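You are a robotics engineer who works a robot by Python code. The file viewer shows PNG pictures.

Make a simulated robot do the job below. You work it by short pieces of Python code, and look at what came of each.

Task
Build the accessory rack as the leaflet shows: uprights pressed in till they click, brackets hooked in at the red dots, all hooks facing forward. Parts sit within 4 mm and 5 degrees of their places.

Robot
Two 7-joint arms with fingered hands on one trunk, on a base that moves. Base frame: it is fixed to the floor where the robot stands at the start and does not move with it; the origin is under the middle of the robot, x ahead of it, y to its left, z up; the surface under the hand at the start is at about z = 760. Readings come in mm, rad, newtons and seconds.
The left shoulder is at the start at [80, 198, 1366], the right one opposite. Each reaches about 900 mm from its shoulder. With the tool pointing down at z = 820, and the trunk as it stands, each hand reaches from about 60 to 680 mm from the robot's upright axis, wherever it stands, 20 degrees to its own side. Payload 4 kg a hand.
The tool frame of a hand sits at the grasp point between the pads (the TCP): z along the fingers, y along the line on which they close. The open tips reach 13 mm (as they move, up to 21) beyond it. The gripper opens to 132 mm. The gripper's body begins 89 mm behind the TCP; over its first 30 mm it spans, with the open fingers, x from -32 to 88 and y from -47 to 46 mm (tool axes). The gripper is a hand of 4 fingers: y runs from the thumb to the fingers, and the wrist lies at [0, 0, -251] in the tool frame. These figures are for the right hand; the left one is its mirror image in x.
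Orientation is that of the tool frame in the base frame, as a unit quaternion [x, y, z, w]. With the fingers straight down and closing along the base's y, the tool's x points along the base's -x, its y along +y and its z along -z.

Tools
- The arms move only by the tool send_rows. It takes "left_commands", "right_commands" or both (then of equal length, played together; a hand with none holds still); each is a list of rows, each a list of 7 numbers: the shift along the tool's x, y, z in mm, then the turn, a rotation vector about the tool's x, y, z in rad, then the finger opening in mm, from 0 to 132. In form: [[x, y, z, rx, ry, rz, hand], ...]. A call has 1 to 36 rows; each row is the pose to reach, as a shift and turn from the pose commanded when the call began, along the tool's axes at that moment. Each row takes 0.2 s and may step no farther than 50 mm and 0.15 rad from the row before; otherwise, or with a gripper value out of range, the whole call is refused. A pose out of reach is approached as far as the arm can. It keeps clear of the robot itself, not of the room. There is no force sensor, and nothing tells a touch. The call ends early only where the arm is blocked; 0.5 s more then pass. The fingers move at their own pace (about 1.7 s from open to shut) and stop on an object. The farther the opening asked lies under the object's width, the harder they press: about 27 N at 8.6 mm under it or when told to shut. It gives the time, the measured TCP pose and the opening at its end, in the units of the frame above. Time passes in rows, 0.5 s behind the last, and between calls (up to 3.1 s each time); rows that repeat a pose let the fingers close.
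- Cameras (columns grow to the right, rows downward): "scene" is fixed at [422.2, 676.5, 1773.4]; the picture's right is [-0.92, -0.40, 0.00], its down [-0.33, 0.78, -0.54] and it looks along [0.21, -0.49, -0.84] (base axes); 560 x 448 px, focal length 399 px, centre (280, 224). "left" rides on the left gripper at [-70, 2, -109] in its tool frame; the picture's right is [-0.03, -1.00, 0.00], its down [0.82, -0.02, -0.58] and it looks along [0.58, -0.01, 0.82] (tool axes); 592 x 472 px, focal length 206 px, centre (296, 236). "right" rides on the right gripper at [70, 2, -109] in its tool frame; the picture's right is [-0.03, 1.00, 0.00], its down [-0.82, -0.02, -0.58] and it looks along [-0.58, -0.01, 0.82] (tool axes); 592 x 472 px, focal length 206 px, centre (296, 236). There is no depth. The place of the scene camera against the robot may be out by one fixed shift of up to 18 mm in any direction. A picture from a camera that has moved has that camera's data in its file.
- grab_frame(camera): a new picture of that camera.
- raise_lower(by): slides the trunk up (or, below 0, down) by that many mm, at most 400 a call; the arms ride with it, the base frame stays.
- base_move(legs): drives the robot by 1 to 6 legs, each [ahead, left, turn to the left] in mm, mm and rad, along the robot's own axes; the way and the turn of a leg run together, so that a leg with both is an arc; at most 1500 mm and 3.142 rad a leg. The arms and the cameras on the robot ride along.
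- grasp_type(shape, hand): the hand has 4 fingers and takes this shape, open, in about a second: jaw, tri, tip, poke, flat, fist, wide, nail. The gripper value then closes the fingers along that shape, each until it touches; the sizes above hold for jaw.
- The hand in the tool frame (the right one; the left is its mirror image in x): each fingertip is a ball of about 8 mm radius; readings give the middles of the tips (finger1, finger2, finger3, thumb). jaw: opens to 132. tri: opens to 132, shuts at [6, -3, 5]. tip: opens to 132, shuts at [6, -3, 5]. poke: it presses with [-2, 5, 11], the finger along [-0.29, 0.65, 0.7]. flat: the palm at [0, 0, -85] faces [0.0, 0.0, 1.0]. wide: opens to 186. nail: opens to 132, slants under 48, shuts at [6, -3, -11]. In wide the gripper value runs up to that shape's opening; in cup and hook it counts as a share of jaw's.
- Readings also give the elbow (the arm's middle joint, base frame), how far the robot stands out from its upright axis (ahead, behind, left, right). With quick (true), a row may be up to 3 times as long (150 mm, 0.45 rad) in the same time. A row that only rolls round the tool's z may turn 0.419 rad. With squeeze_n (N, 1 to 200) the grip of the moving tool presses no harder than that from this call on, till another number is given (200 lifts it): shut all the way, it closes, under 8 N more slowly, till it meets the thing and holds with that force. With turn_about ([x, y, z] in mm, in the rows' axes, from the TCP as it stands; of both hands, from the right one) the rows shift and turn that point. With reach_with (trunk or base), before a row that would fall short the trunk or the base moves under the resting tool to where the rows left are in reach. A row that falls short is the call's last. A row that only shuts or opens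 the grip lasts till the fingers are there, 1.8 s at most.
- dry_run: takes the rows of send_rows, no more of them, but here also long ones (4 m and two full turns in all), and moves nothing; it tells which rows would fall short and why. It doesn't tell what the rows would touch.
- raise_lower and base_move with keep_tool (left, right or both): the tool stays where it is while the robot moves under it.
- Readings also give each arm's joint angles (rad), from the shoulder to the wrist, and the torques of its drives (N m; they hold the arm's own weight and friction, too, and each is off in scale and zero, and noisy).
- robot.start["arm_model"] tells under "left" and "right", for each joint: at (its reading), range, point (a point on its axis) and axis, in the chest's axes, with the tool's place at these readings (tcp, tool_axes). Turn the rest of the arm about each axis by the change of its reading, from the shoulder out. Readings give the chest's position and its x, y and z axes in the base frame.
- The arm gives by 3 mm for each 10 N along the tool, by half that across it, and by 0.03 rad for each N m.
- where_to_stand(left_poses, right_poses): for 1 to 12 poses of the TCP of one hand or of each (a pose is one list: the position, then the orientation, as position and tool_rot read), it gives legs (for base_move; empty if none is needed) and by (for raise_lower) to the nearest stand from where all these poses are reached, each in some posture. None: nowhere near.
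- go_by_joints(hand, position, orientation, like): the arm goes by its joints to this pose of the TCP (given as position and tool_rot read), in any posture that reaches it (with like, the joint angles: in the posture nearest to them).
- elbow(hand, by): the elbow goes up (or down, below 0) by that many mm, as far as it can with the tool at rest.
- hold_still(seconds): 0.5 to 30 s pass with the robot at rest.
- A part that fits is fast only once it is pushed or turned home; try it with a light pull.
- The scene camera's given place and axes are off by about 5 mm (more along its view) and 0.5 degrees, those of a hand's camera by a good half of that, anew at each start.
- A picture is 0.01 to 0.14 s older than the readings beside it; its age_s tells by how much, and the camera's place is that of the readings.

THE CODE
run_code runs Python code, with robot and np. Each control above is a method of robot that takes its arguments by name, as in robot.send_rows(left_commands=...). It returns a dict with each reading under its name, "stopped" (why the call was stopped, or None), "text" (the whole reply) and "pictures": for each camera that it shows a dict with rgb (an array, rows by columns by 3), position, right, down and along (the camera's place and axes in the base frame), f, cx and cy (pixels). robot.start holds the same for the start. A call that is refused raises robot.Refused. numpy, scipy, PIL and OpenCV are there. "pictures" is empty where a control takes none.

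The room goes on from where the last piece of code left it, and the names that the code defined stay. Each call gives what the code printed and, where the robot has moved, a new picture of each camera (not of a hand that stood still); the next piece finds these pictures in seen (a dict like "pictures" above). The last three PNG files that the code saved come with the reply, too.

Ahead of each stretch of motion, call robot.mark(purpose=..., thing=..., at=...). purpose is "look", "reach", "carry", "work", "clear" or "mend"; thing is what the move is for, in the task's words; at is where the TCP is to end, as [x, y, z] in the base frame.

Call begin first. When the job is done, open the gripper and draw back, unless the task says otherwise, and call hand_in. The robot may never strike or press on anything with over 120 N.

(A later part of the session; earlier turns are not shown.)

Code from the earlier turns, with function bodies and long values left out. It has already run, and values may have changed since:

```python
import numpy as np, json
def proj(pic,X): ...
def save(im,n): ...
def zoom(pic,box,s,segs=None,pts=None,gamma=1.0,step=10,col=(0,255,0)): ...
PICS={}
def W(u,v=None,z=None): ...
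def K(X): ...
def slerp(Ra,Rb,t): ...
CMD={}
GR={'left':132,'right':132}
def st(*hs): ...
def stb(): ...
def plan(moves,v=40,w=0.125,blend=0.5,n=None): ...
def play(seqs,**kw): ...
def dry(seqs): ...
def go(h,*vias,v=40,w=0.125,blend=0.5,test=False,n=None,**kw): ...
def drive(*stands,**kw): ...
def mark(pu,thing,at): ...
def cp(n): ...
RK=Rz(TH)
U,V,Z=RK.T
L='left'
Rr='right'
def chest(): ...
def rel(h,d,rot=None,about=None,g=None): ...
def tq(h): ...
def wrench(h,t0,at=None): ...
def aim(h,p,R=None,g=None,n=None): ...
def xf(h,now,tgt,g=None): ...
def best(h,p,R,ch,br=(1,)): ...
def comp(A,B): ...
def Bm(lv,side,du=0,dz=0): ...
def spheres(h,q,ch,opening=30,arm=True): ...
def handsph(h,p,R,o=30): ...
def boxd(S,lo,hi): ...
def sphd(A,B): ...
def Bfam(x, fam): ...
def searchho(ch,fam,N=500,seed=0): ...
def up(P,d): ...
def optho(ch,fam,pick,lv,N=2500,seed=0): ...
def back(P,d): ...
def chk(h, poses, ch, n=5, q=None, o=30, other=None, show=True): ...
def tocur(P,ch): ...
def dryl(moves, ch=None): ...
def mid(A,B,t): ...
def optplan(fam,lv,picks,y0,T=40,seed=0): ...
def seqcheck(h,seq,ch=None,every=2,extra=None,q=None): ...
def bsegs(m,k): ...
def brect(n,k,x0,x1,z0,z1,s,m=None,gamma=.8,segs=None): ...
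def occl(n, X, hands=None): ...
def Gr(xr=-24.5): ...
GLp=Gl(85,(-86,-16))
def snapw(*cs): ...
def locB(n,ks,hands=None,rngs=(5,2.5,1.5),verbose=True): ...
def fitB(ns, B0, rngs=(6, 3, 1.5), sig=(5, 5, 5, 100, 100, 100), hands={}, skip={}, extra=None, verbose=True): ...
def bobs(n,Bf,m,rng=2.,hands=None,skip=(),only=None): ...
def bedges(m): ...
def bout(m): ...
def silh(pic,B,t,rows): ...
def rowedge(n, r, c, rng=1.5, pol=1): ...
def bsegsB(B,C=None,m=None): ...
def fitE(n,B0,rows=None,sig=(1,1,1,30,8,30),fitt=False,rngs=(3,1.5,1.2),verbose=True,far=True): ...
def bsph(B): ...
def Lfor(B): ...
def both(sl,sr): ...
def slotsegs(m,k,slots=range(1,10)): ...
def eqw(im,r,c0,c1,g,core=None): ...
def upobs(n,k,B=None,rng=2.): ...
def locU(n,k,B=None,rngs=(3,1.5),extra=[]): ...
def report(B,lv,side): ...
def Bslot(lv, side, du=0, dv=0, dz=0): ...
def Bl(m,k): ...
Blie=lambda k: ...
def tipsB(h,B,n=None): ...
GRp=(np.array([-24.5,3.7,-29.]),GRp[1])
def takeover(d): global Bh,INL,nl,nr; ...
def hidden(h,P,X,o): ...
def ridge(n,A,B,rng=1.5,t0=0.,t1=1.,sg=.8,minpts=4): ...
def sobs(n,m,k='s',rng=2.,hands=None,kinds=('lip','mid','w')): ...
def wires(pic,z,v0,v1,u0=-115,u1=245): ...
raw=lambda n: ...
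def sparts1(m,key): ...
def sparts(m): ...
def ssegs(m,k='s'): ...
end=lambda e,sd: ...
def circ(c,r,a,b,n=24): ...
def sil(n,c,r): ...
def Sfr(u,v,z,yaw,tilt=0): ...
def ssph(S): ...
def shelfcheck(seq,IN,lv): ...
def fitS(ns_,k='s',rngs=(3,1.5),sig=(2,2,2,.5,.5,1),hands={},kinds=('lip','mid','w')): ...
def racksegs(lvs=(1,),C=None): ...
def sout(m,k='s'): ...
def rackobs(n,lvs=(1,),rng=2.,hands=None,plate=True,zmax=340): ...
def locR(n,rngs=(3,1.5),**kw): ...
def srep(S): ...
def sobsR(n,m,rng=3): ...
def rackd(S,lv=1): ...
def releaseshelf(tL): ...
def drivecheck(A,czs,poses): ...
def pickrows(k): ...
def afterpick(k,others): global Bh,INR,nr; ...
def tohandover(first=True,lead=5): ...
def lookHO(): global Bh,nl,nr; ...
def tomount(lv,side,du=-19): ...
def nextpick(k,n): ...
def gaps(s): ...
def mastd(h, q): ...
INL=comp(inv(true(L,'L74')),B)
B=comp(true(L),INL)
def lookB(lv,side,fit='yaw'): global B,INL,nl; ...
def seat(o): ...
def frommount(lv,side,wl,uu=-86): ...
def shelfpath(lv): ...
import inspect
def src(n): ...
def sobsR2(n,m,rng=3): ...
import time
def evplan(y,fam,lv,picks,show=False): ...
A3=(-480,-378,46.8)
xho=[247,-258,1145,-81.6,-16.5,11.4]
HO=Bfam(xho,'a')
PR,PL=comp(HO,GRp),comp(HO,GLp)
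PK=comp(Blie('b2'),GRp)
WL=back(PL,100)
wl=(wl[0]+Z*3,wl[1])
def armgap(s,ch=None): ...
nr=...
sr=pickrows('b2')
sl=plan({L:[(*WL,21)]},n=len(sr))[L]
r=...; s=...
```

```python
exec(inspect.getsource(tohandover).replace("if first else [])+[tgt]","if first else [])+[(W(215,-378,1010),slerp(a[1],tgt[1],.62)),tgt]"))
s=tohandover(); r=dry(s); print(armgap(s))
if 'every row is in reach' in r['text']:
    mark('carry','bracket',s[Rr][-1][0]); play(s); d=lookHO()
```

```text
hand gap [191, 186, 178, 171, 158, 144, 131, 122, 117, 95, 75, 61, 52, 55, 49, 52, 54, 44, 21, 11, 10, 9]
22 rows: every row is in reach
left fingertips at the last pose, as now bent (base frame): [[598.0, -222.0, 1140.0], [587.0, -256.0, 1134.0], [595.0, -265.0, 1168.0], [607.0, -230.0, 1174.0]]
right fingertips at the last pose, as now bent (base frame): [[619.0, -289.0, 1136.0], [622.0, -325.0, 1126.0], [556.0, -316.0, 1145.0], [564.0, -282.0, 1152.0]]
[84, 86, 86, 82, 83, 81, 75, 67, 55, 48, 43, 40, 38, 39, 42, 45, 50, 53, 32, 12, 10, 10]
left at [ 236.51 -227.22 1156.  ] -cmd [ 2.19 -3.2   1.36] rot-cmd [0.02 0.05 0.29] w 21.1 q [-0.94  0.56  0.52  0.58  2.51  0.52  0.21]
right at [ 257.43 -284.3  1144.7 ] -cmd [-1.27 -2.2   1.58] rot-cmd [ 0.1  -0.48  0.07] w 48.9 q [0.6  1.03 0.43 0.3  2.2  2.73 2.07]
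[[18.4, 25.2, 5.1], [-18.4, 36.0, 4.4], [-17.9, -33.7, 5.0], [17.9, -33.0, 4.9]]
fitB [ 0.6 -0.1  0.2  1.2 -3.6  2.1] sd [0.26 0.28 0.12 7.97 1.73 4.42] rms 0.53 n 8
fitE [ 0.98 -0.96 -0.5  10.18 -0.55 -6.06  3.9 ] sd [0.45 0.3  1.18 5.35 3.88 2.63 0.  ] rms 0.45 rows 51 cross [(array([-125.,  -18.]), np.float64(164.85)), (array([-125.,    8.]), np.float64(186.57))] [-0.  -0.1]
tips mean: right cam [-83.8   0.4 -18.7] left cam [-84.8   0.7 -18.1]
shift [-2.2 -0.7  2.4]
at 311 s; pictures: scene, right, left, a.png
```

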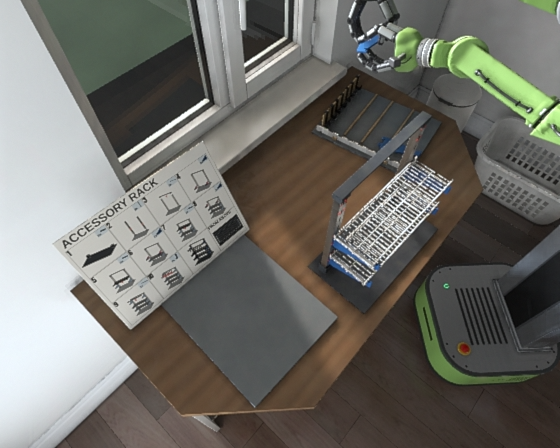

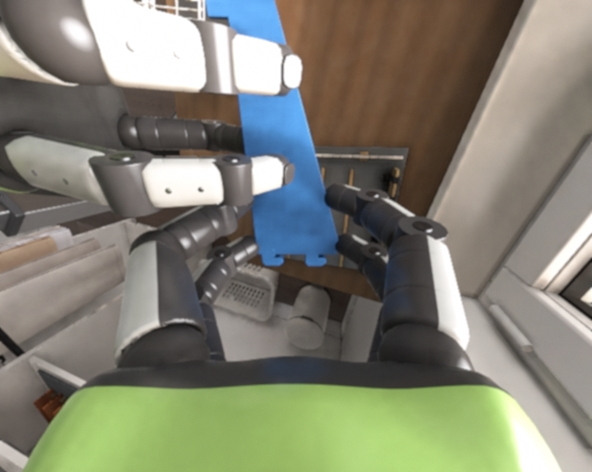

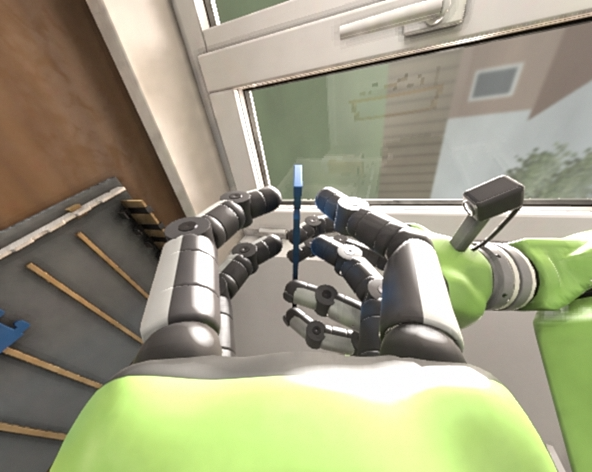

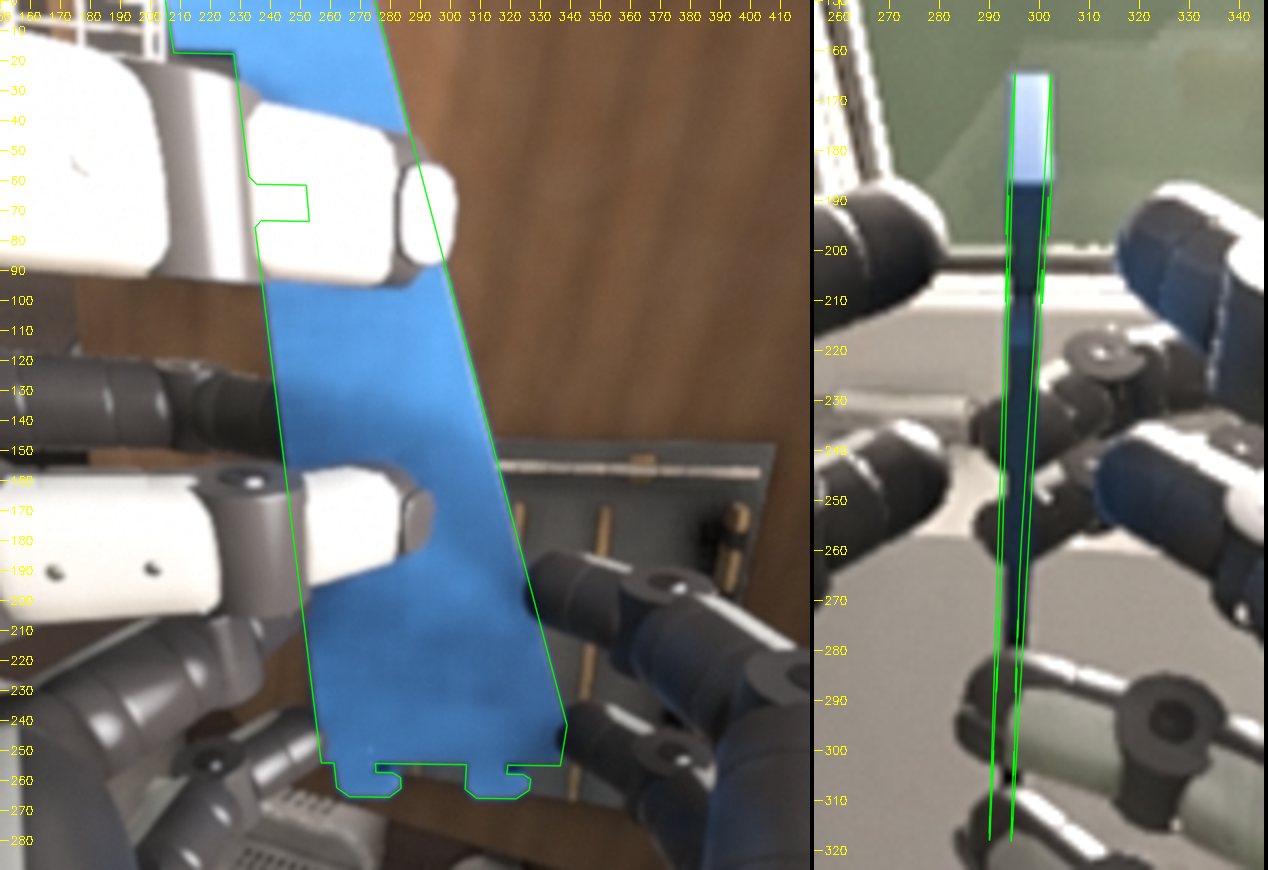

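```python
takeover(d)
def tomount3(side,du=-18.5):
    a=CMD[L]; Mt=Lfor(Bm(3,side,du,7)); z=Mt[0][2]
    v=[(back(a,65)[0]+RK@[0,-4,0],a[1]),(W(-20,-245,1168),slerp(a[1],Mt[1],.62)),(W(-128,-190,1120),slerp(a[1],Mt[1],.9))]
    if side>0: v+=[(W(-135,-20,z+8),Mt[1]),(W(-128,135,z),Mt[1])]
    return v+[Mt]
def nextpick3(k,n):
    PK=comp(Blie(k),GRp); a=CMD[Rr]; k_=K(PK[0])
    return plan({Rr:[(a[0]+RK@[-2,-20,-2],slerp(a[1],PK[1],.1),67),(W(225,-365,1020),slerp(a[1],PK[1],.5)),(W(k_+[20,-12,120]),slerp(a[1],PK[1],.92)),up(PK,22)]},n=n)[Rr]
sl=plan({L:tomount3(1)})[L]; sr=nextpick3('b1',len(sl)); s=both(sl,sr); r=dry(s)
seqcheck(L,s[L],extra=bsph(INL),every=2); gaps(s); print(armgap(s))
print([round(mastd(L,best(L,*P[:2],chest())[0])) for P in s[L]])
```

```text
[[-18.2, 7.0, 4.6], [18.1, 6.0, 4.4], [18.0, -5.9, 5.8], [-19.3, -5.6, 4.1]]
left at [ 231.94 -225.48 1155.1 ] -cmd [ 0.34 -3.27  0.03] rot-cmd [0.2  0.03 0.31] w 0.1 q [-0.93  0.54  0.55  0.59  2.52  0.53  0.2 ]
right at [ 266.7  -287.52 1169.5 ] -cmd [-0.54 -1.33  0.03] rot-cmd [ 0.22 -0.02 -0.01] w 66.6 q [0.61 1.15 0.36 0.25 2.19 2.74 2.05]
fitB [-0.4  0.2 -1.2 -1.5  9.8  1.5] sd [ 0.18  0.44  0.1  13.58  2.09  9.34] rms 0.45 n 11
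[[-104.    -7.3  -16.1]
 [ -67.8   -6.4  -12.7]
 [ -67.8    5.5  -14.2]
 [-105.1    5.3  -15.8]]
fitE [ 1.92  0.86 -0.87 -4.11  5.61 12.5   3.9 ] sd [0.31 0.07 0.45 3.15 3.53 0.54 0.  ] rms 0.60 rows 131 cross [(array([-125.,  -18.]), np.float64(168.07)), (array([-125.,    8.]), np.float64(190.38)), (array([ 8., -3.]), np.float64(314.62))] [-0.3 -0.6  0.7]
[-88.11   0.28  -9.59] [ 0.23 -0.51 -0.72]
27 rows: every row is in reach
left fingertips at the last pose, as now bent (base frame): [[374.0, 228.0, 1088.0], [407.0, 215.0, 1090.0], [412.0, 227.0, 1090.0], [378.0, 240.0, 1088.0]]
right fingertips at the last pose, as now bent (base frame): [[449.0, -275.0, 798.0], [485.0, -280.0, 798.0], [471.0, -362.0, 798.0], [435.0, -355.0, 798.0]]
1 [ 217. -224. 1160.] [-0.93  0.41  0.77  0.47  2.53  0.51  0.2 ] m 0.34 frame 78 low 1119
3 [ 160. -232. 1174.] [-0.97  0.09  1.19  0.44  2.44  0.64  0.26] m 0.40 frame 77 low 1135
5 [ 122. -235. 1173.] [-1.04  0.34  0.35  1.39  2.32  1.25  0.11] m 0.54 frame 76 low 1091
7 [  83. -238. 1172.] [-1.09  0.26  0.54  1.34  2.17  1.55  0.2 ] m 0.70 frame 74 low 1102
9 [  45. -240. 1170.] [-1.12  0.12  0.89  1.13  2.07  1.77  0.3 ] m 0.75 frame 55 low 1129
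11 [   6. -242. 1168.] [-1.12  0.12  0.94  1.14  1.96  2.08  0.31] m 0.72 frame 57 low 1137
13 [ -36. -233. 1158.] [-1.09  0.01  1.14  1.06  1.91  2.29  0.34] m 0.52 frame 61 low 1128
15 [ -83. -213. 1140.] [-1.01 -0.13  1.26  1.07  1.89  2.51  0.33] m 0.36 frame 60 low 1103
17 [-117. -172. 1122.] [-0.86 -0.29  1.44  0.99  1.99  2.54  0.37] m 0.22 frame 15 low 1080
19 [-131. -108. 1110.] [-0.66 -0.26  1.36  1.04  1.99  2.66  0.21] m 0.21 frame 20 low 1063
21 [-133.  -30. 1102.] [-0.46 -0.16  1.35  0.89  2.1   2.6   0.14] m 0.26 frame 23 low 1053
23 [-132.   47. 1096.] [-0.3   0.01  1.26  0.75  2.2   2.51  0.08] m 0.35 frame 24 low 1046
25 [-128.  125. 1092.] [-0.17  0.25  1.07  0.64  2.29  2.4   0.03] m 0.46 frame 18 low 1042
27 [-114.  150. 1092.] [-0.15  0.39  0.99  0.52  2.36  2.3   0.08] m 0.48 frame 2 low 1041
hands [17, 22, 17, 7, 14, 29, 47, 66, 71, 68, 72, 81, 96, 115, 138, 162, 187, 215, 248, 285, 323, 358, 389, 419, 451, 465, 469]
shelf [192, 191, 191, 184, 179, 178, 179, 176, 176, 176, 174, 170, 163, 151, 133, 113, 96, 86, 79, 73, 69, 65, 62, 60, 58, 57, 57]
[18, 35, 56, 32, 10, -7, -18, -22, -18, -9, 4, 19, 32, 46, 62, 85, 113, 143, 176, 201, 213, 228, 238, 245, 245, 245, 245]
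[72, 68, 91, 96, 62, 64, 75, 69, 97, 91, 98, 105, 112, 119, 124, 125, 130, 118, 101, 88, 69, 56, 46, 64, 91, 107, 115]
at 316 s; pictures: scene, right, left, a.png
```

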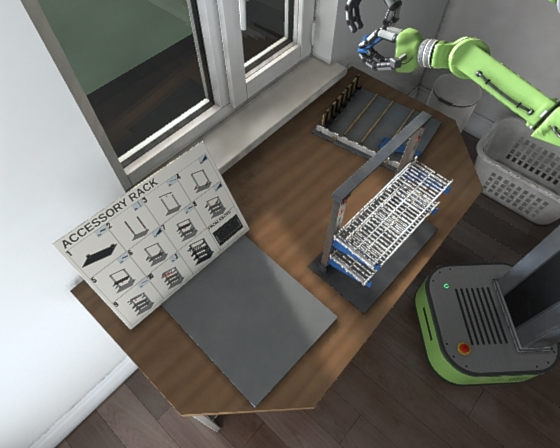

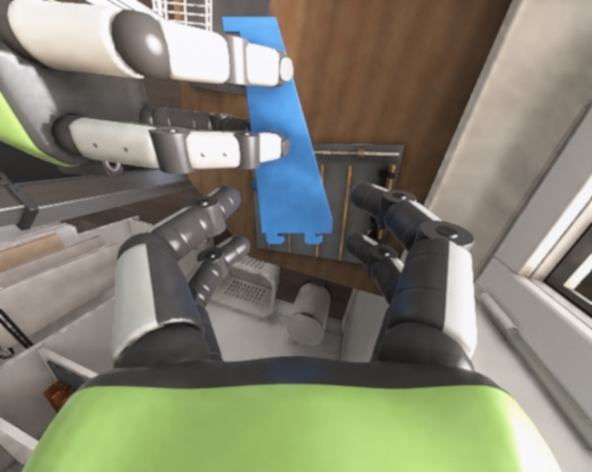

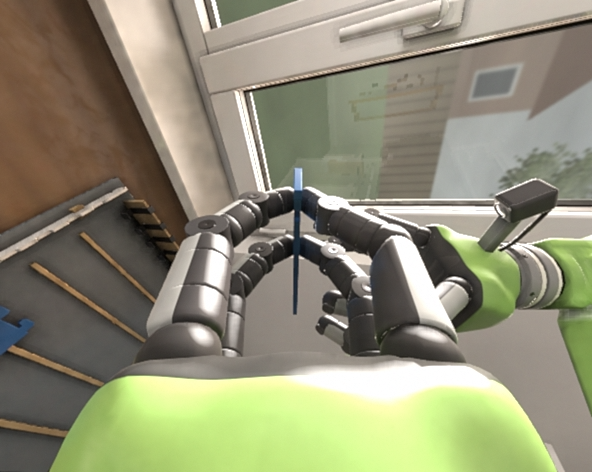

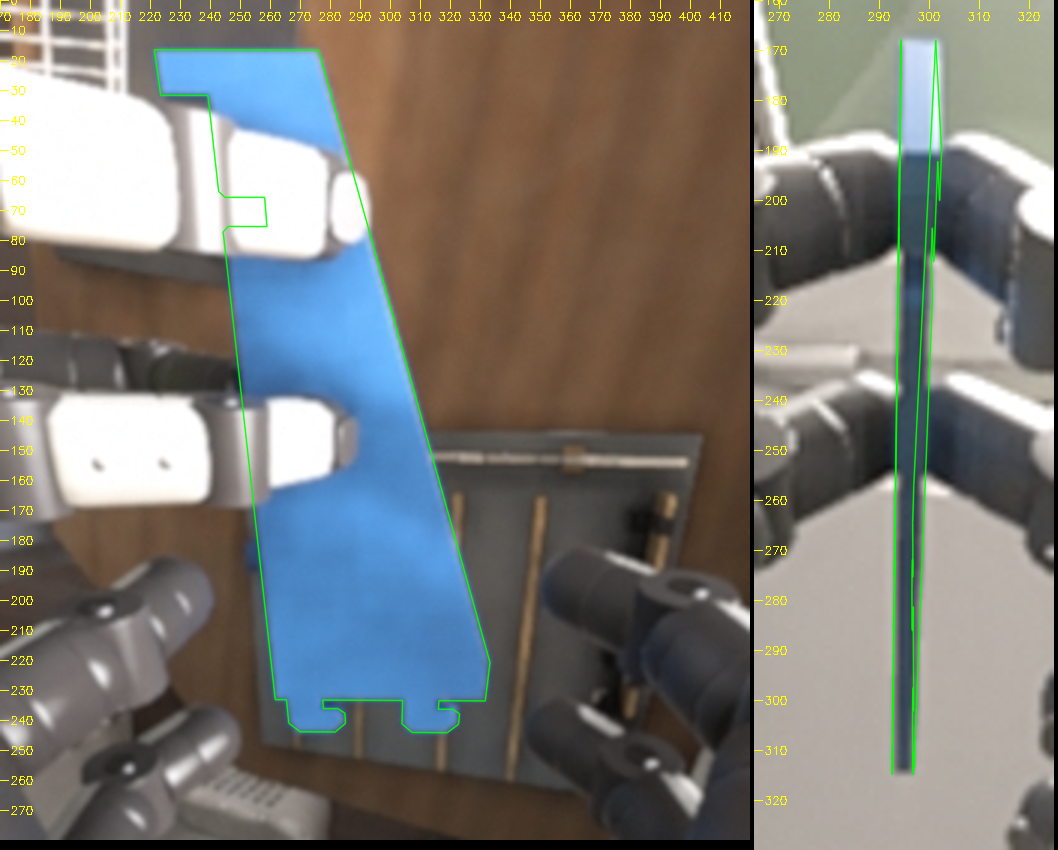

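```python
def framed(S): return min(boxd(S,[-10,-166,1104],[14,166,1122]),boxd(S,[-7,-163,760],[11,-137,1122]),boxd(S,[-7,137,760],[11,163,1122]))
def path2(y,side,k,n=None):
    a=CMD[L]; Mt=Lfor(Bm(3,side,-18.5,7)); z=Mt[0][2]
    v=[(back(a,60)[0]+RK@[0,y[0],0],a[1]),(W(y[1:4]),slerp(a[1],Mt[1],y[4])),(W(y[5:8]),slerp(a[1],Mt[1],y[8]))]
    if side>0: v+=[(W(-137,-20,z+8),Mt[1]),(W(-130,135,z),Mt[1])]
    sl=plan({L:v+[Mt]},n=n)[L]; b=CMD[Rr]
    if isinstance(k,str):
        PK=comp(Blie(k),GRp); k_=K(PK[0]); vr=[(W(k_+[15,-25,110]),slerp(b[1],PK[1],.95)),up(PK,22)]
    else: PK=k; vr=[PK]
    sr=plan({Rr:[(b[0]+RK@[y[9],-25,y[10]],b[1],67),(W(y[11:14]),slerp(b[1],PK[1],y[14]))]+vr},n=len(sl))[Rr]
    return both(sl,sr)
def ev2(s,nend=4,show=False,step=1):
    ch=chest(); sc=[]; n=len(s[L]); bs=bsph(INL)
    for i in range(1,n,step):
        l_,r_=s[L][i],s[Rr][i]; ql,ml=best(L,*l_[:2],ch); qr,mr=best(Rr,*r_[:2],ch)
        if ql is None or qr is None: return -9,[]
        SL=spheres(L,ql,ch,0); SR=spheres(Rr,qr,ch,r_[2]); Bs=np.c_[l_[0]+bs[:,:3]@l_[1].T,bs[:,3]]
        sc+=[('ml',i,ml/.2),('mr',i,mr/.15),('mast',i,min(mastd(L,ql),mastd(Rr,qr))/30),('aa',i,min(sphd(SL[:18],SR),sphd(SL,SR[:18]))/35),('hh',i,sphd(np.vstack([SL[18:],Bs]),SR[18:])/min(30,14+3*i)),('fr',i,framed(SL)/25)]
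        if i<n-nend: sc.append(('bf',i,framed(Bs)/20))
    return min(x[2] for x in sc),sorted(sc,key=lambda x:x[2])[:6]
def opt2(y0,side,k,T=30,seed=0):
    rng=np.random.default_rng(seed); sg=np.array([4,20,15,12,.07,10,12,12,.04,6,6,20,20,25,.08]); y=np.array(y0,float)
    def f(y):
        s=path2(y,side,k); return min(ev2(s)[0],1.05)-.012*len(s[L])
    fy=f(y); t_=time.time()
    while time.time()-t_<T:
        z=y+rng.normal(size=15)*sg*rng.uniform(.2,1.3)*(rng.random(15)<.4); z[[4,8,14]]=np.clip(z[[4,8,14]],0,1); fz=f(z)
        if fz>fy: y,fy=z,fz
    s=path2(y,side,k); print(y.round(2).tolist(),len(s[L]),[(a,i,round(float(b),2)) for a,i,b in ev2(s)[1]]); return y
ya=opt2([4,0,-215,1195,.55,-130,-180,1135,.9,5,5,250,-440,1080,.4],1,'b1',T=50)
```

```text
[7.79, 52.15, -191.15, 1181.3, 0.64, -129.61, -247.76, 1113.5, 0.86, 15.28, 12.38, 255.78, -499.24, 1077.98, 0.32] 29 [('mr', 4, 1.05), ('mr', 5, 1.07), ('bf', 19, 1.09), ('bf', 24, 1.1), ('ml', 20, 1.1), ('ml', 21, 1.1)]
at 316 s; pictures: none, as the robot has not moved
```

```python
s=path2(ya,1,'b1'); r=dry(s)
seqcheck(L,s[L],extra=bsph(INL),every=2); seqcheck(Rr,s[Rr],every=3); gaps(s); print(armgap(s))
print([round(rackd(handsph(Rr,*r_))) for r_ in s[Rr]])
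```

```text
29 rows: every row is in reach
left fingertips at the last pose, as now bent (base frame): [[374.0, 228.0, 1088.0], [407.0, 215.0, 1090.0], [412.0, 227.0, 1090.0], [378.0, 240.0, 1088.0]]
right fingertips at the last pose, as now bent (base frame): [[449.0, -275.0, 798.0], [485.0, -280.0, 798.0], [471.0, -362.0, 798.0], [435.0, -355.0, 798.0]]
1 [ 217. -221. 1160.] [-0.92  0.41  0.77  0.47  2.54  0.5   0.19] m 0.32 frame 77 low 1119
3 [ 166. -217. 1173.] [-0.95  0.12  1.17  0.43  2.48  0.64  0.23] m 0.38 frame 71 low 1135
5 [ 142. -212. 1175.] [-0.99  0.48  0.19  1.41  2.36  1.25  0.09] m 0.50 frame 74 low 1096
7 [ 118. -206. 1177.] [-1.01  0.46  0.32  1.36  2.23  1.53  0.17] m 0.63 frame 67 low 1111
9 [  94. -201. 1178.] [-1.01  0.51  0.34  1.35  2.12  1.82  0.2 ] m 0.74 frame 65 low 1125
11 [  67. -197. 1178.] [-0.99  0.44  0.61  1.15  2.05  2.04  0.26] m 0.81 frame 49 low 1151
13 [  23. -203. 1168.] [-0.99  0.24  1.03  0.87  2.04  2.16  0.38] m 0.63 frame 34 low 1137
15 [ -39. -220. 1147.] [-1.02  0.02  1.23  0.88  1.98  2.33  0.43] m 0.42 frame 50 low 1112
17 [ -97. -222. 1125.] [-1.01 -0.2   1.36  0.99  1.95  2.47  0.46] m 0.30 frame 66 low 1086
19 [-128. -184. 1111.] [-0.89 -0.32  1.4   1.07  1.98  2.56  0.4 ] m 0.26 frame 30 low 1068
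21 [-134. -111. 1105.] [-0.67 -0.28  1.35  1.07  2.    2.64  0.22] m 0.22 frame 23 low 1059
23 [-136.  -32. 1101.] [-0.47 -0.18  1.35  0.9   2.1   2.59  0.14] m 0.27 frame 25 low 1051
25 [-134.   47. 1096.] [-0.3   0.    1.27  0.75  2.2   2.51  0.08] m 0.35 frame 26 low 1046
27 [-130.  126. 1092.] [-0.17  0.24  1.08  0.64  2.29  2.4   0.02] m 0.46 frame 20 low 1042
29 [-114.  150. 1092.] [-0.15  0.39  0.99  0.52  2.36  2.3   0.08] m 0.48 frame 2 low 1041
1 [ 272. -294. 1173.] [0.62 1.25 0.26 0.21 2.27 2.63 2.13] m 0.17 frame 245 low 1146
4 [ 277. -352. 1159.] [0.7  1.16 0.35 0.2  2.2  2.66 1.9 ] m 0.17 frame 279 low 1133
7 [ 268. -416. 1124.] [0.78 0.94 0.56 0.21 2.14 2.64 1.63] m 0.17 frame 285 low 1099
10 [ 256. -460. 1087.] [0.84 0.76 0.68 0.27 2.14 2.58 1.42] m 0.24 frame 280 low 1064
13 [ 238. -470. 1048.] [0.85 0.56 0.79 0.37 2.17 2.5  1.27] m 0.33 frame 264 low 1026
16 [ 216. -448. 1005.] [0.8  0.34 0.87 0.51 2.23 2.4  1.17] m 0.46 frame 237 low 987
19 [ 192. -417.  963.] [0.73 0.17 0.83 0.71 2.29 2.3  1.08] m 0.56 frame 208 low 946
22 [ 169. -387.  920.] [0.66 0.22 0.35 1.21 2.28 2.32 0.92] m 0.55 frame 185 low 905
25 [ 149. -360.  867.] [0.59 0.15 0.31 1.19 2.45 2.05 0.98] m 0.41 frame 168 low 854
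28 [ 139. -342.  808.] [0.55 0.16 0.25 1.05 2.59 1.77 1.11] m 0.27 frame 146 low 795
29 [ 138. -341.  803.] [0.55 0.22 0.13 1.12 2.59 1.77 1.11] m 0.27 frame 145 low 790
hands [24, 38, 31, 42, 69, 101, 116, 121, 130, 142, 155, 166, 174, 180, 184, 190, 201, 214, 231, 253, 281, 311, 344, 371, 398, 426, 455, 466, 469]
shelf [191, 189, 192, 187, 184, 183, 184, 186, 184, 182, 180, 175, 167, 157, 145, 135, 120, 103, 87, 79, 75, 71, 67, 64, 62, 60, 58, 57, 57]
[25, 58, 83, 64, 50, 41, 39, 41, 49, 59, 70, 78, 83, 80, 73, 71, 78, 94, 118, 152, 176, 201, 222, 226, 236, 244, 245, 245, 245]
[238, 253, 264, 273, 285, 289, 278, 267, 256, 245, 234, 223, 213, 204, 195, 187, 181, 176, 166, 152, 139, 125, 111, 93, 74, 52, 28, 15, 10]
at 316 s; pictures: scene
```

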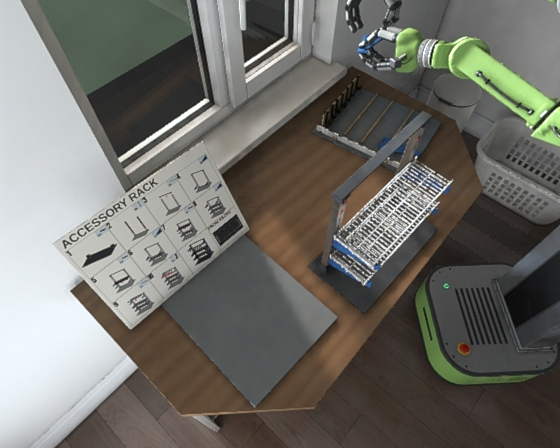

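```python
mark('carry','bracket',s[L][-1][0]); play(s); st(); lookB.prev=None; o=lookB(3,1)
nr,=snapw('right')
```

```text
left at [-114.55  147.59 1093.2 ] -cmd [-0.94 -2.68  1.49] rot-cmd [ 0.38  0.25 -0.11] w 0.2 q [-0.16  0.38  1.01  0.53  2.34  2.31  0.07]
right at [ 137.25 -342.07  803.6 ] -cmd [-0.48 -1.03  0.68] rot-cmd [0.3  0.2  0.02] w 66.7 q [0.56 0.03 0.62 0.73 2.65 1.66 1.15]
L98 shift [ 0.31 -0.38 -0.39] rot [-1.05  0.35 -0.62] sd [1.05 0.66 0.78 2.25 2.65 2.81] rms 1.42 n 10
fitE [0.04 0.61 0.02 0.67 0.2  7.86 3.9 ] sd [0.05 0.06 0.05 1.96 0.5  0.69 0.  ] rms 0.54 rows 76 cross [(array([-125.,  -18.]), np.float64(168.79)), (array([-125.,    8.]), np.float64(191.28))] [-2.8 -3.8]
hook tips vs slot centres: upper [-8.19 -2.93  1.09] lower [-8.33 -2.74  1.1 ] rot [0.32 0.25 0.31]
at 323 s; pictures: scene, right, left, a.png
```

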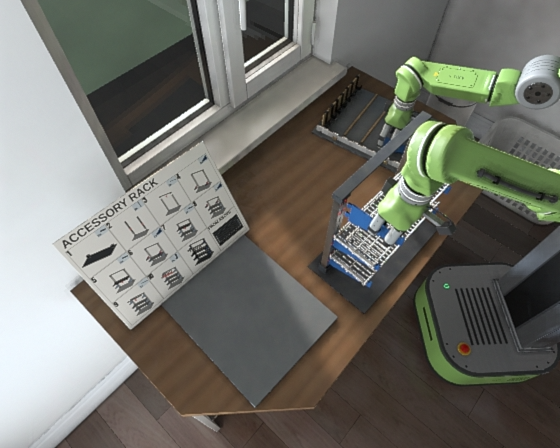

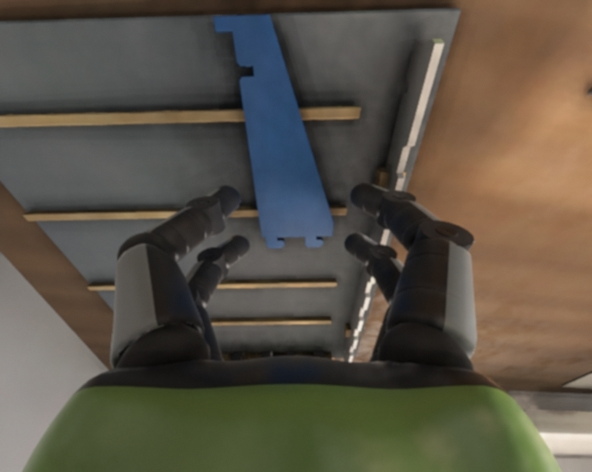

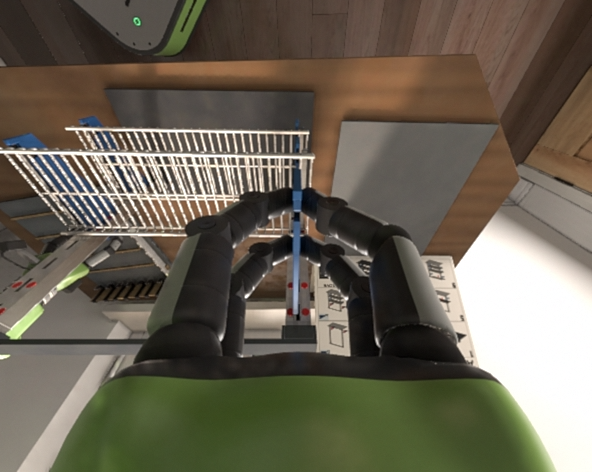

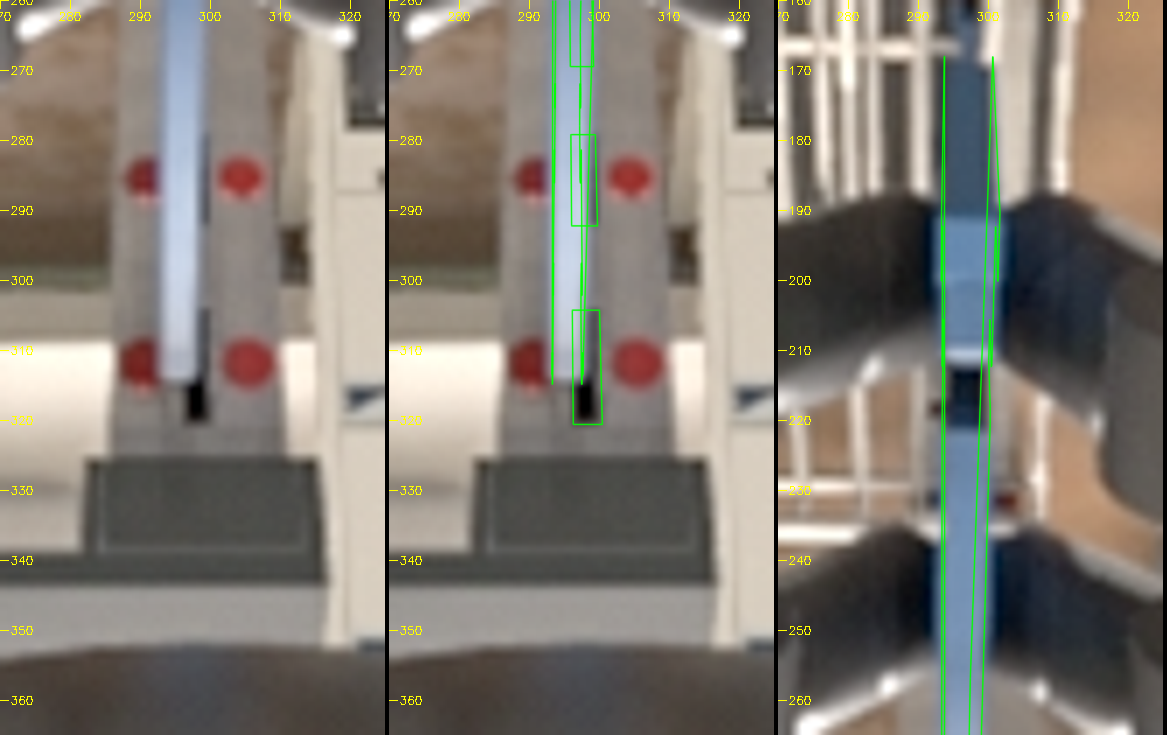

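```python
t0=tq(L); P=xf(L,B,Bslot(3,1,-13.3)); mark('work','bracket',P[0]+U*13); go(L,P,n=3); st(L); o=lookB(3,1); print(wrench(L,t0))
```

```text
left at [-108.    150.94 1091.6 ] -cmd [-0.27 -2.82  1.42] rot-cmd [0.27 0.32 0.32] w 0.2 q [-0.16  0.41  0.98  0.52  2.36  2.3   0.08]
L99 shift [ 0.22 -1.94  0.22] rot [ 3.24  0.14 -1.57] sd [1.   0.65 0.76 1.9  2.67 2.81] rms 0.88 n 10
fitE [0.04 0.04 0.02 0.61 0.2  0.46 3.9 ] sd [0.05 0.06 0.05 1.96 0.5  0.69 0.  ] rms 0.60 rows 76 cross [(array([-125.,  -18.]), np.float64(168.99)), (array([-125.,    8.]), np.float64(191.29))] [-3.3 -3.4]
hook tips vs slot centres: upper [-1.73 -0.1   0.79] lower [-1.72  0.04  0.79] rot [ 0.25 -0.02  0.37]
(array([-2.82, -1.86,  0.78]), array([ 0.29, -0.26, -0.07]))
at 324 s; pictures: scene, left, a.png
```

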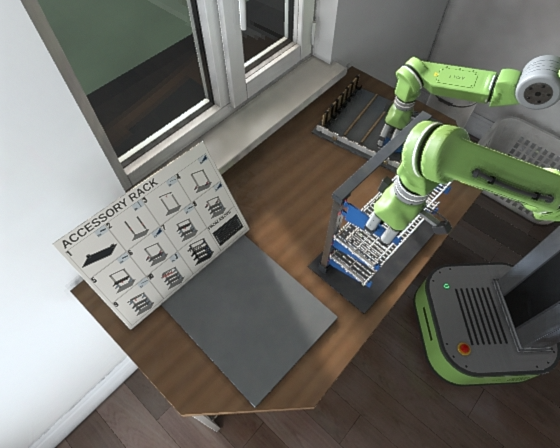

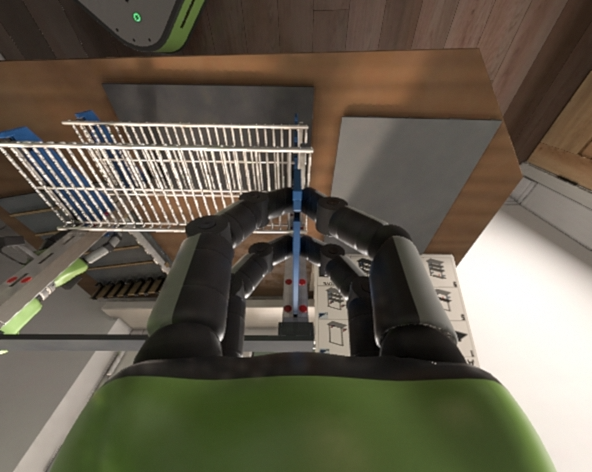

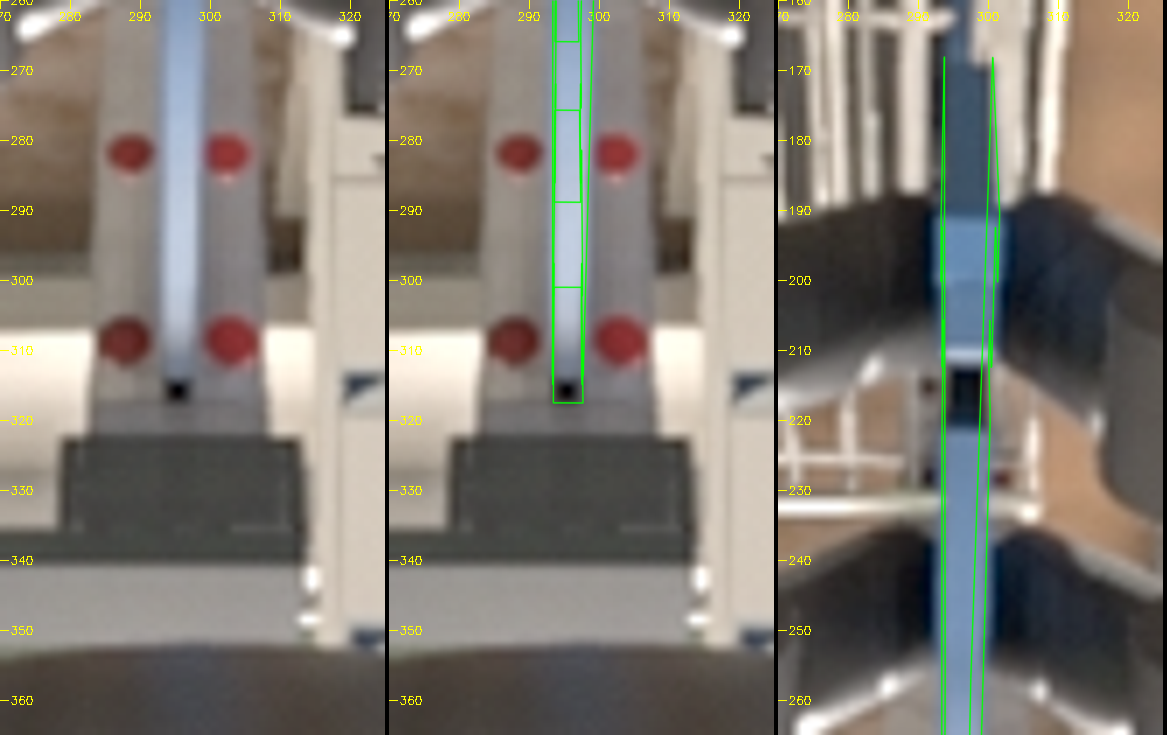

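```python
play({L:[(*rel(L,d)[:2],0) for d in([1.7,0,-.4],[4.6,0,-.7],[6.5,0,-.7])]}); st(L); print(wrench(L,t0)); o=lookB(3,1)
```

```text
left at [-102.2   151.67 1092.2 ] -cmd [-0.97 -2.08  2.72] rot-cmd [0.27 0.32 0.32] w 0.2 q [-0.17  0.45  0.94  0.5   2.37  2.28  0.1 ]
(array([ 0.03,  0.48, -0.02]), array([-0.06,  0.15, -0.01]))
L100 shift [ 0.2  -0.38  0.15] rot [-8.69 -0.15 -0.26] sd [1.04 0.63 0.83 1.92 2.62 2.83] rms 1.06 n 9
fitE [ 0.04 -0.35  0.02  0.48  0.2  -4.62  3.9 ] sd [0.05 0.06 0.05 1.96 0.5  0.74 0.  ] rms 0.61 rows 71 cross [(array([-125.,  -18.]), np.float64(169.15)), (array([-125.,    8.]), np.float64(191.57))] [-3.6 -4. ]
hook tips vs slot centres: upper [ 5.18 -0.29  0.79] lower [ 5.14 -0.55  0.8 ] rot [-0.47  0.06  0.15]
at 325 s; pictures: scene, left, a.png
```

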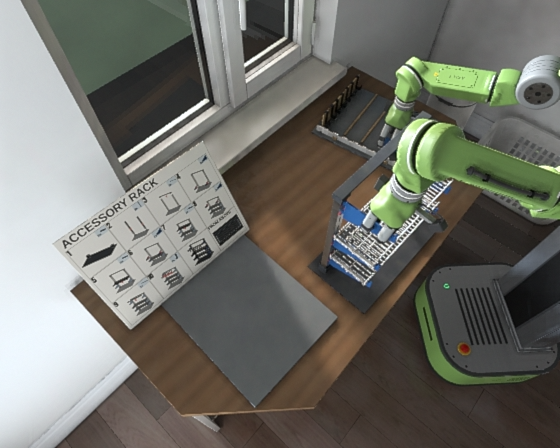

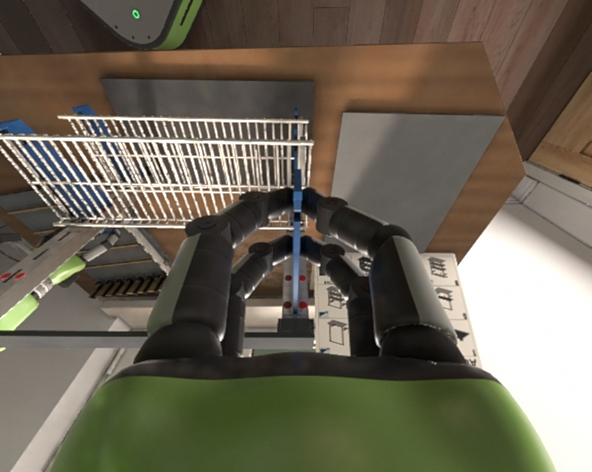

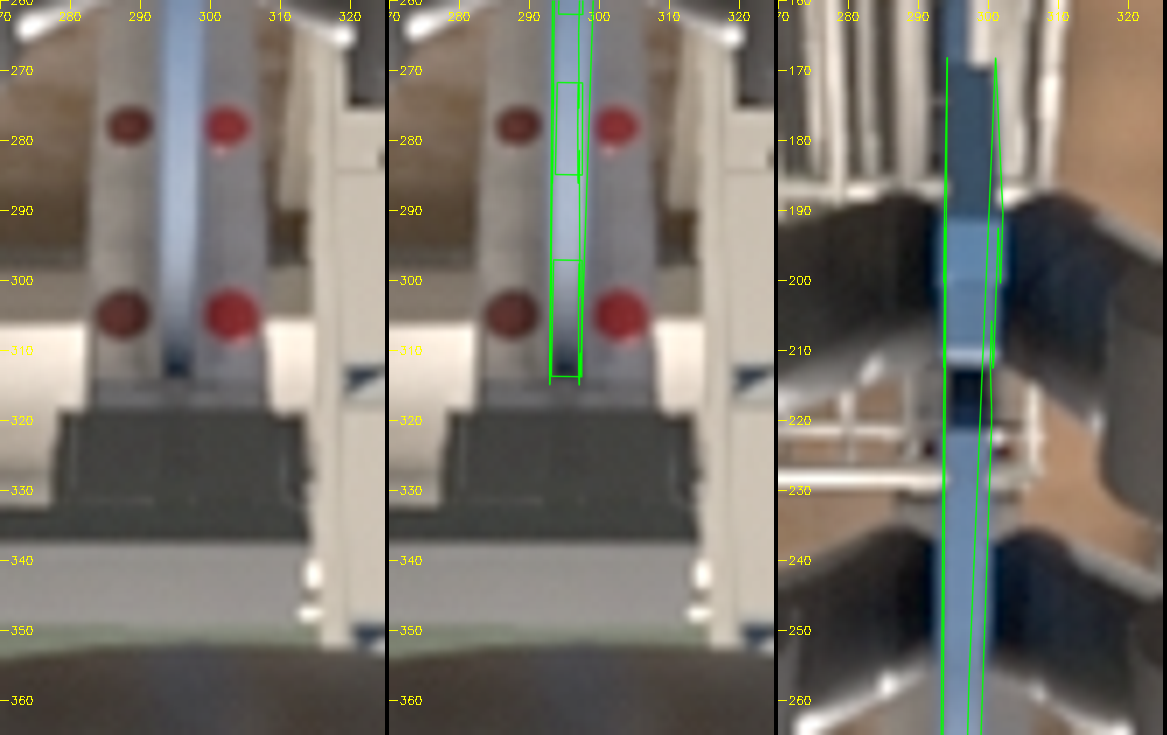

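```python
exec(inspect.getsource(seat).replace('+2.3;','+1.8;').replace('du-5.8','du-5.0'))
seat(o); o=lookB(3,1)
```

```text
left at [ -95.84  151.75 1082.1 ] -cmd [ 2.16 -2.    2.91] rot-cmd [ 0.44 -0.    0.31] w 0.1 q [-0.17  0.46  0.9   0.52  2.4   2.24  0.13]
(array([-6.65, -1.85, -2.  ]), array([ 0.26, -0.28, -0.09]))
L101 shift [ 0.45 -2.02  0.72] rot [ 5.03  0.12 -1.58] sd [0.96 0.61 0.71 1.54 2.68 2.83] rms 1.14 n 12
fitE [0.03 0.57 0.01 0.59 0.16 5.16 3.9 ] sd [0.05 0.06 0.05 1.96 0.49 0.71 0.  ] rms 0.43 rows 72 cross [(array([-125.,  -18.]), np.float64(169.14)), (array([-125.,    8.]), np.float64(190.92))] [-3.2 -1. ]
hook tips vs slot centres: upper [10.47 -0.09 -8.12] lower [10.6   0.16 -8.11] rot [ 0.45 -0.24  0.38]
at 327 s; pictures: scene, left, a.png
```

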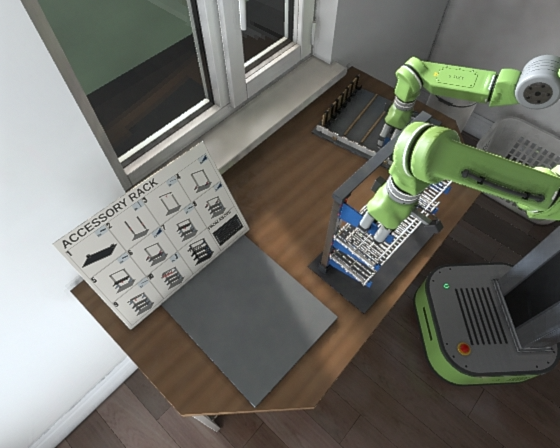

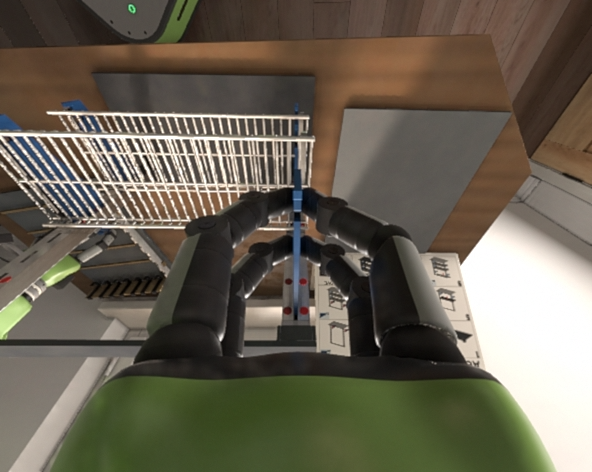

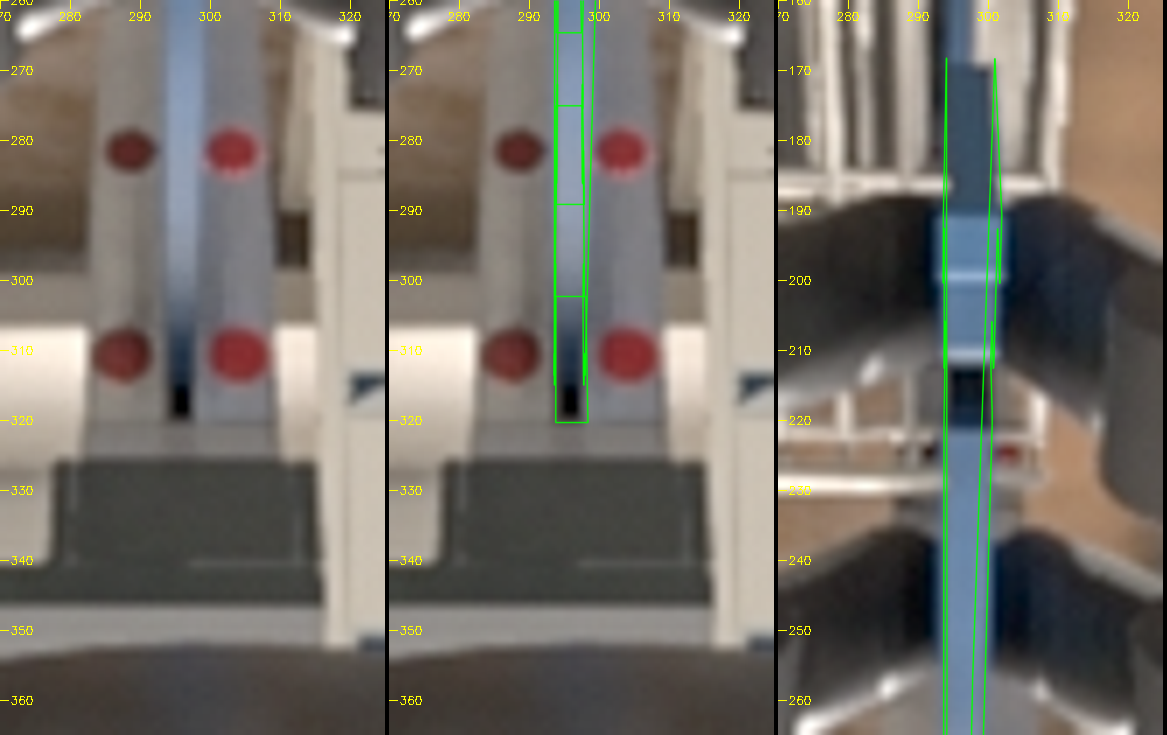

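```python
nr,=snapw('right'); locB(nr,['b1']); print(tipsB(Rr,Blie('b1')).round(1))
def from3(wl,vias):
    a=CMD[L]; p=a[0]+U*2.0; first=[(p,a[1],24)]*3; CMD[L]=(p,a[1]); g=GR[L]; GR[L]=24
    s=plan({L:[(p+Z*45,a[1])]+[(W(x[:3]),slerp(a[1],wl[1],x[3])) for x in vias]+[(*wl,21)]})[L]; CMD[L]=a; GR[L]=g
    return first+s
WL=back(PL,100)
for vias in([(-70,20,1160,.1),(0,-130,1190,.45)],[(-60,40,1165,.15),(40,-110,1195,.55)]):
    sl=from3(WL,vias); s=both(sl,pickrows('b1')); print(len(sl),armgap(s)); print([round(framed(spheres(L,best(L,*l_[:2],chest())[0],chest(),22))) for l_ in sl]); print([round(float(best(L,*l_[:2],chest())[1]),2) for l_ in sl]); print([round(mastd(L,best(L,*P[:2],chest())[0])) for P in sl])
r=dry(s)
```

```text
R52 shift [0.3  0.06 0.09] rot [-0.4  -0.6   3.27] sd [0.54 0.62 0.28 4.49 3.4  1.15] rms 0.44 n 16
[[-42.8  21.2 -68.8]
 [ -6.3  21.5 -69.6]
 [ -6.3  21.6  12.5]
 [-41.8  20.2  13.2]]
24 [245, 245, 245, 245, 244, 244, 237, 224, 209, 194, 176, 155, 135, 120, 106, 92, 84, 77, 69, 64, 62, 65, 66, 66]
[61, 61, 61, 60, 58, 52, 47, 45, 44, 41, 40, 41, 41, 38, 38, 36, 34, 36, 40, 43, 52, 64, 71, 73]
[0.49, 0.49, 0.49, 0.49, 0.47, 0.42, 0.42, 0.39, 0.39, 0.44, 0.46, 0.52, 0.59, 0.7, 0.77, 0.76, 0.71, 0.64, 0.59, 0.52, 0.45, 0.39, 0.36, 0.34]
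[131, 131, 131, 130, 130, 110, 87, 70, 58, 55, 61, 72, 70, 74, 75, 69, 61, 69, 68, 64, 61, 112, 110, 108]
23 [245, 245, 245, 245, 244, 244, 237, 223, 208, 195, 183, 164, 146, 128, 117, 107, 97, 86, 78, 71, 69, 67, 66]
[61, 61, 61, 60, 57, 48, 43, 41, 39, 38, 40, 36, 38, 40, 39, 39, 41, 38, 41, 51, 64, 71, 73]
[0.49, 0.49, 0.49, 0.49, 0.48, 0.46, 0.46, 0.46, 0.47, 0.49, 0.62, 0.64, 0.71, 0.74, 0.67, 0.64, 0.58, 0.54, 0.48, 0.42, 0.37, 0.36, 0.34]
[131, 131, 131, 130, 129, 109, 89, 75, 66, 64, 55, 62, 59, 75, 62, 68, 61, 73, 66, 63, 110, 110, 108]
23 rows: every row is in reach
left fingertips at the last pose, as now bent (base frame): [[507.0, -200.0, 1181.0], [497.0, -234.0, 1174.0], [500.0, -238.0, 1186.0], [511.0, -203.0, 1193.0]]
right fingertips at the last pose, as now bent (base frame): [[450.0, -274.0, 776.0], [485.0, -279.0, 776.0], [471.0, -361.0, 776.0], [435.0, -354.0, 776.0]]
at 327 s; pictures: scene
```

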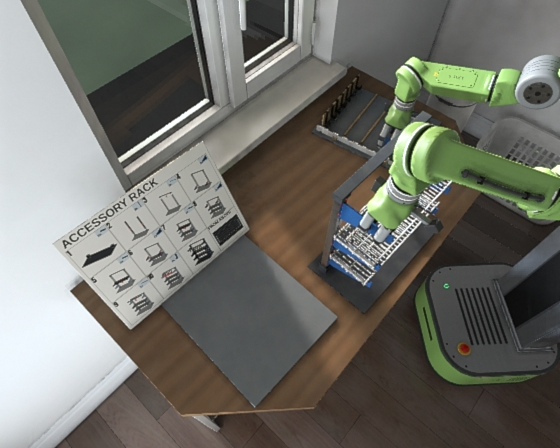

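```python
s_next=s
for n in sorted([k for k in PICS if k[0] in 'LR'],key=lambda s:(s[0],int(s[1:]))):
    p=cp(n); X=np.array([W(40,-290,790),W(200,-260,790),W(365,-230,790),W(390,-380,820)]); q=proj(p,X); d=(X-p['position'])@p['along']; ds=np.linalg.norm(X-p['position'],axis=1)
    v=[int(0<a[0]<592 and 0<a[1]<345 and b>0 and not occl(n,x)) for a,b,x in zip(q,d,X)]
    if any(v) and ds[np.array(v)>0].min()<330: print(n,K(p['position']).round().astype(int),v,ds.round().astype(int))
save(zoom(cp('R52'),(330,20,470,370),4),'a.png'); save(zoom(cp('L95'),(90,105,280,200),7),'b.png'); save(zoom(cp('L96'),(0,150,200,270),6),'c.png')
```

```text
L45 [  51 -257  939] [0, 1, 1, 0] [153 210 348 380]
L46 [  51 -257  939] [0, 1, 1, 0] [153 211 349 380]
L47 [  51 -257  939] [0, 1, 1, 0] [153 210 348 379]
L48 [  51 -257  939] [0, 1, 1, 0] [153 210 348 380]
L49 [ 134 -248  925] [0, 0, 1, 0] [169 151 268 307]
L50 [ 133 -247  926] [0, 0, 1, 0] [170 152 269 308]
L51 [ 133 -247  926] [0, 0, 1, 0] [170 152 269 308]
L58 [  65 -253  937] [0, 1, 1, 0] [154 199 335 368]
L59 [ 133 -250  926] [0, 0, 1, 0] [169 152 270 307]
L60 [ 133 -248  924] [0, 0, 1, 0] [168 150 268 307]
L71 [-177 -248  969] [1, 1, 0, 1] [284 417 571 601]
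L73 [ 128 -245 1020] [0, 0, 1, 1] [250 241 330 356]
R0 [  32 -388 1074] [1, 1, 1, 1] [301 354 465 439]
R2 [-215 -294  999] [1, 0, 0, 0] [330 466 620 637]
R3 [-215 -296  999] [1, 0, 0, 0] [330 466 620 636]
R13 [ 240 -509 1004] [0, 1, 0, 1] [366 331 374 271]
R14 [ 242 -493  915] [0, 0, 1, 0] [312 268 316 209]
R15 [ 241 -491  894] [0, 0, 1, 0] [303 257 307 200]
R16 [ 243 -490  893] [0, 0, 1, 0] [303 256 305 198]
R17 [ 242 -491  922] [0, 0, 1, 0] [314 269 317 211]
R18 [ 284 -285 1028] [1, 0, 0, 1] [341 254 258 253]
R19 [ 284 -285 1028] [1, 0, 0, 1] [341 254 258 252]
R20 [ 284 -285 1028] [1, 0, 0, 1] [341 254 257 252]
R21 [ 288 -281 1056] [1, 1, 0, 1] [364 281 282 275]
R22 [ 228 -409  915] [0, 0, 0, 1] [255 196 257 190]
R23 [ 228 -410  914] [0, 0, 0, 1] [254 196 258 190]
R24 [ 226 -408  893] [0, 0, 1, 0] [243 182 248 181]
R25 [ 283 -284 1027] [1, 0, 0, 1] [339 252 257 252]
R26 [ 287 -279 1056] [1, 1, 0, 1] [363 281 282 277]
R27 [-119 -428 1028] [1, 0, 0, 1] [318 432 575 552]
R28 [-120 -427 1028] [1, 0, 0, 1] [317 432 574 552]
R29 [-120 -426 1028] [1, 0, 0, 1] [317 432 574 552]
R30 [-120 -426 1028] [1, 0, 0, 1] [317 432 575 552]
R31 [ 215 -349  930] [0, 1, 0, 1] [231 166 237 209]
R32 [ 214 -326  893] [0, 1, 0, 0] [206 123 206 198]
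R35 [ 105 -513  954] [0, 1, 1, 0] [284 316 418 342]
R36 [ 107 -513  954] [0, 1, 1, 0] [285 316 417 340]
R37 [  99 -517  916] [0, 1, 0, 0] [267 304 411 336]
R38 [  96 -517  894] [0, 1, 0, 0] [256 296 407 333]
R41 [-111 -407 1048] [1, 1, 0, 1] [321 430 570 551]
R46 [  86 -428  989] [1, 0, 0, 1] [247 285 396 352]
R48 [  83 -435  894] [0, 1, 0, 0] [184 235 364 321]
R51 [  67 -353  915] [1, 0, 0, 0] [142 204 345 337]
R52 [  68 -353  914] [1, 0, 0, 0] [142 204 345 337]
at 327 s; pictures: a.png, b.png, c.png
```

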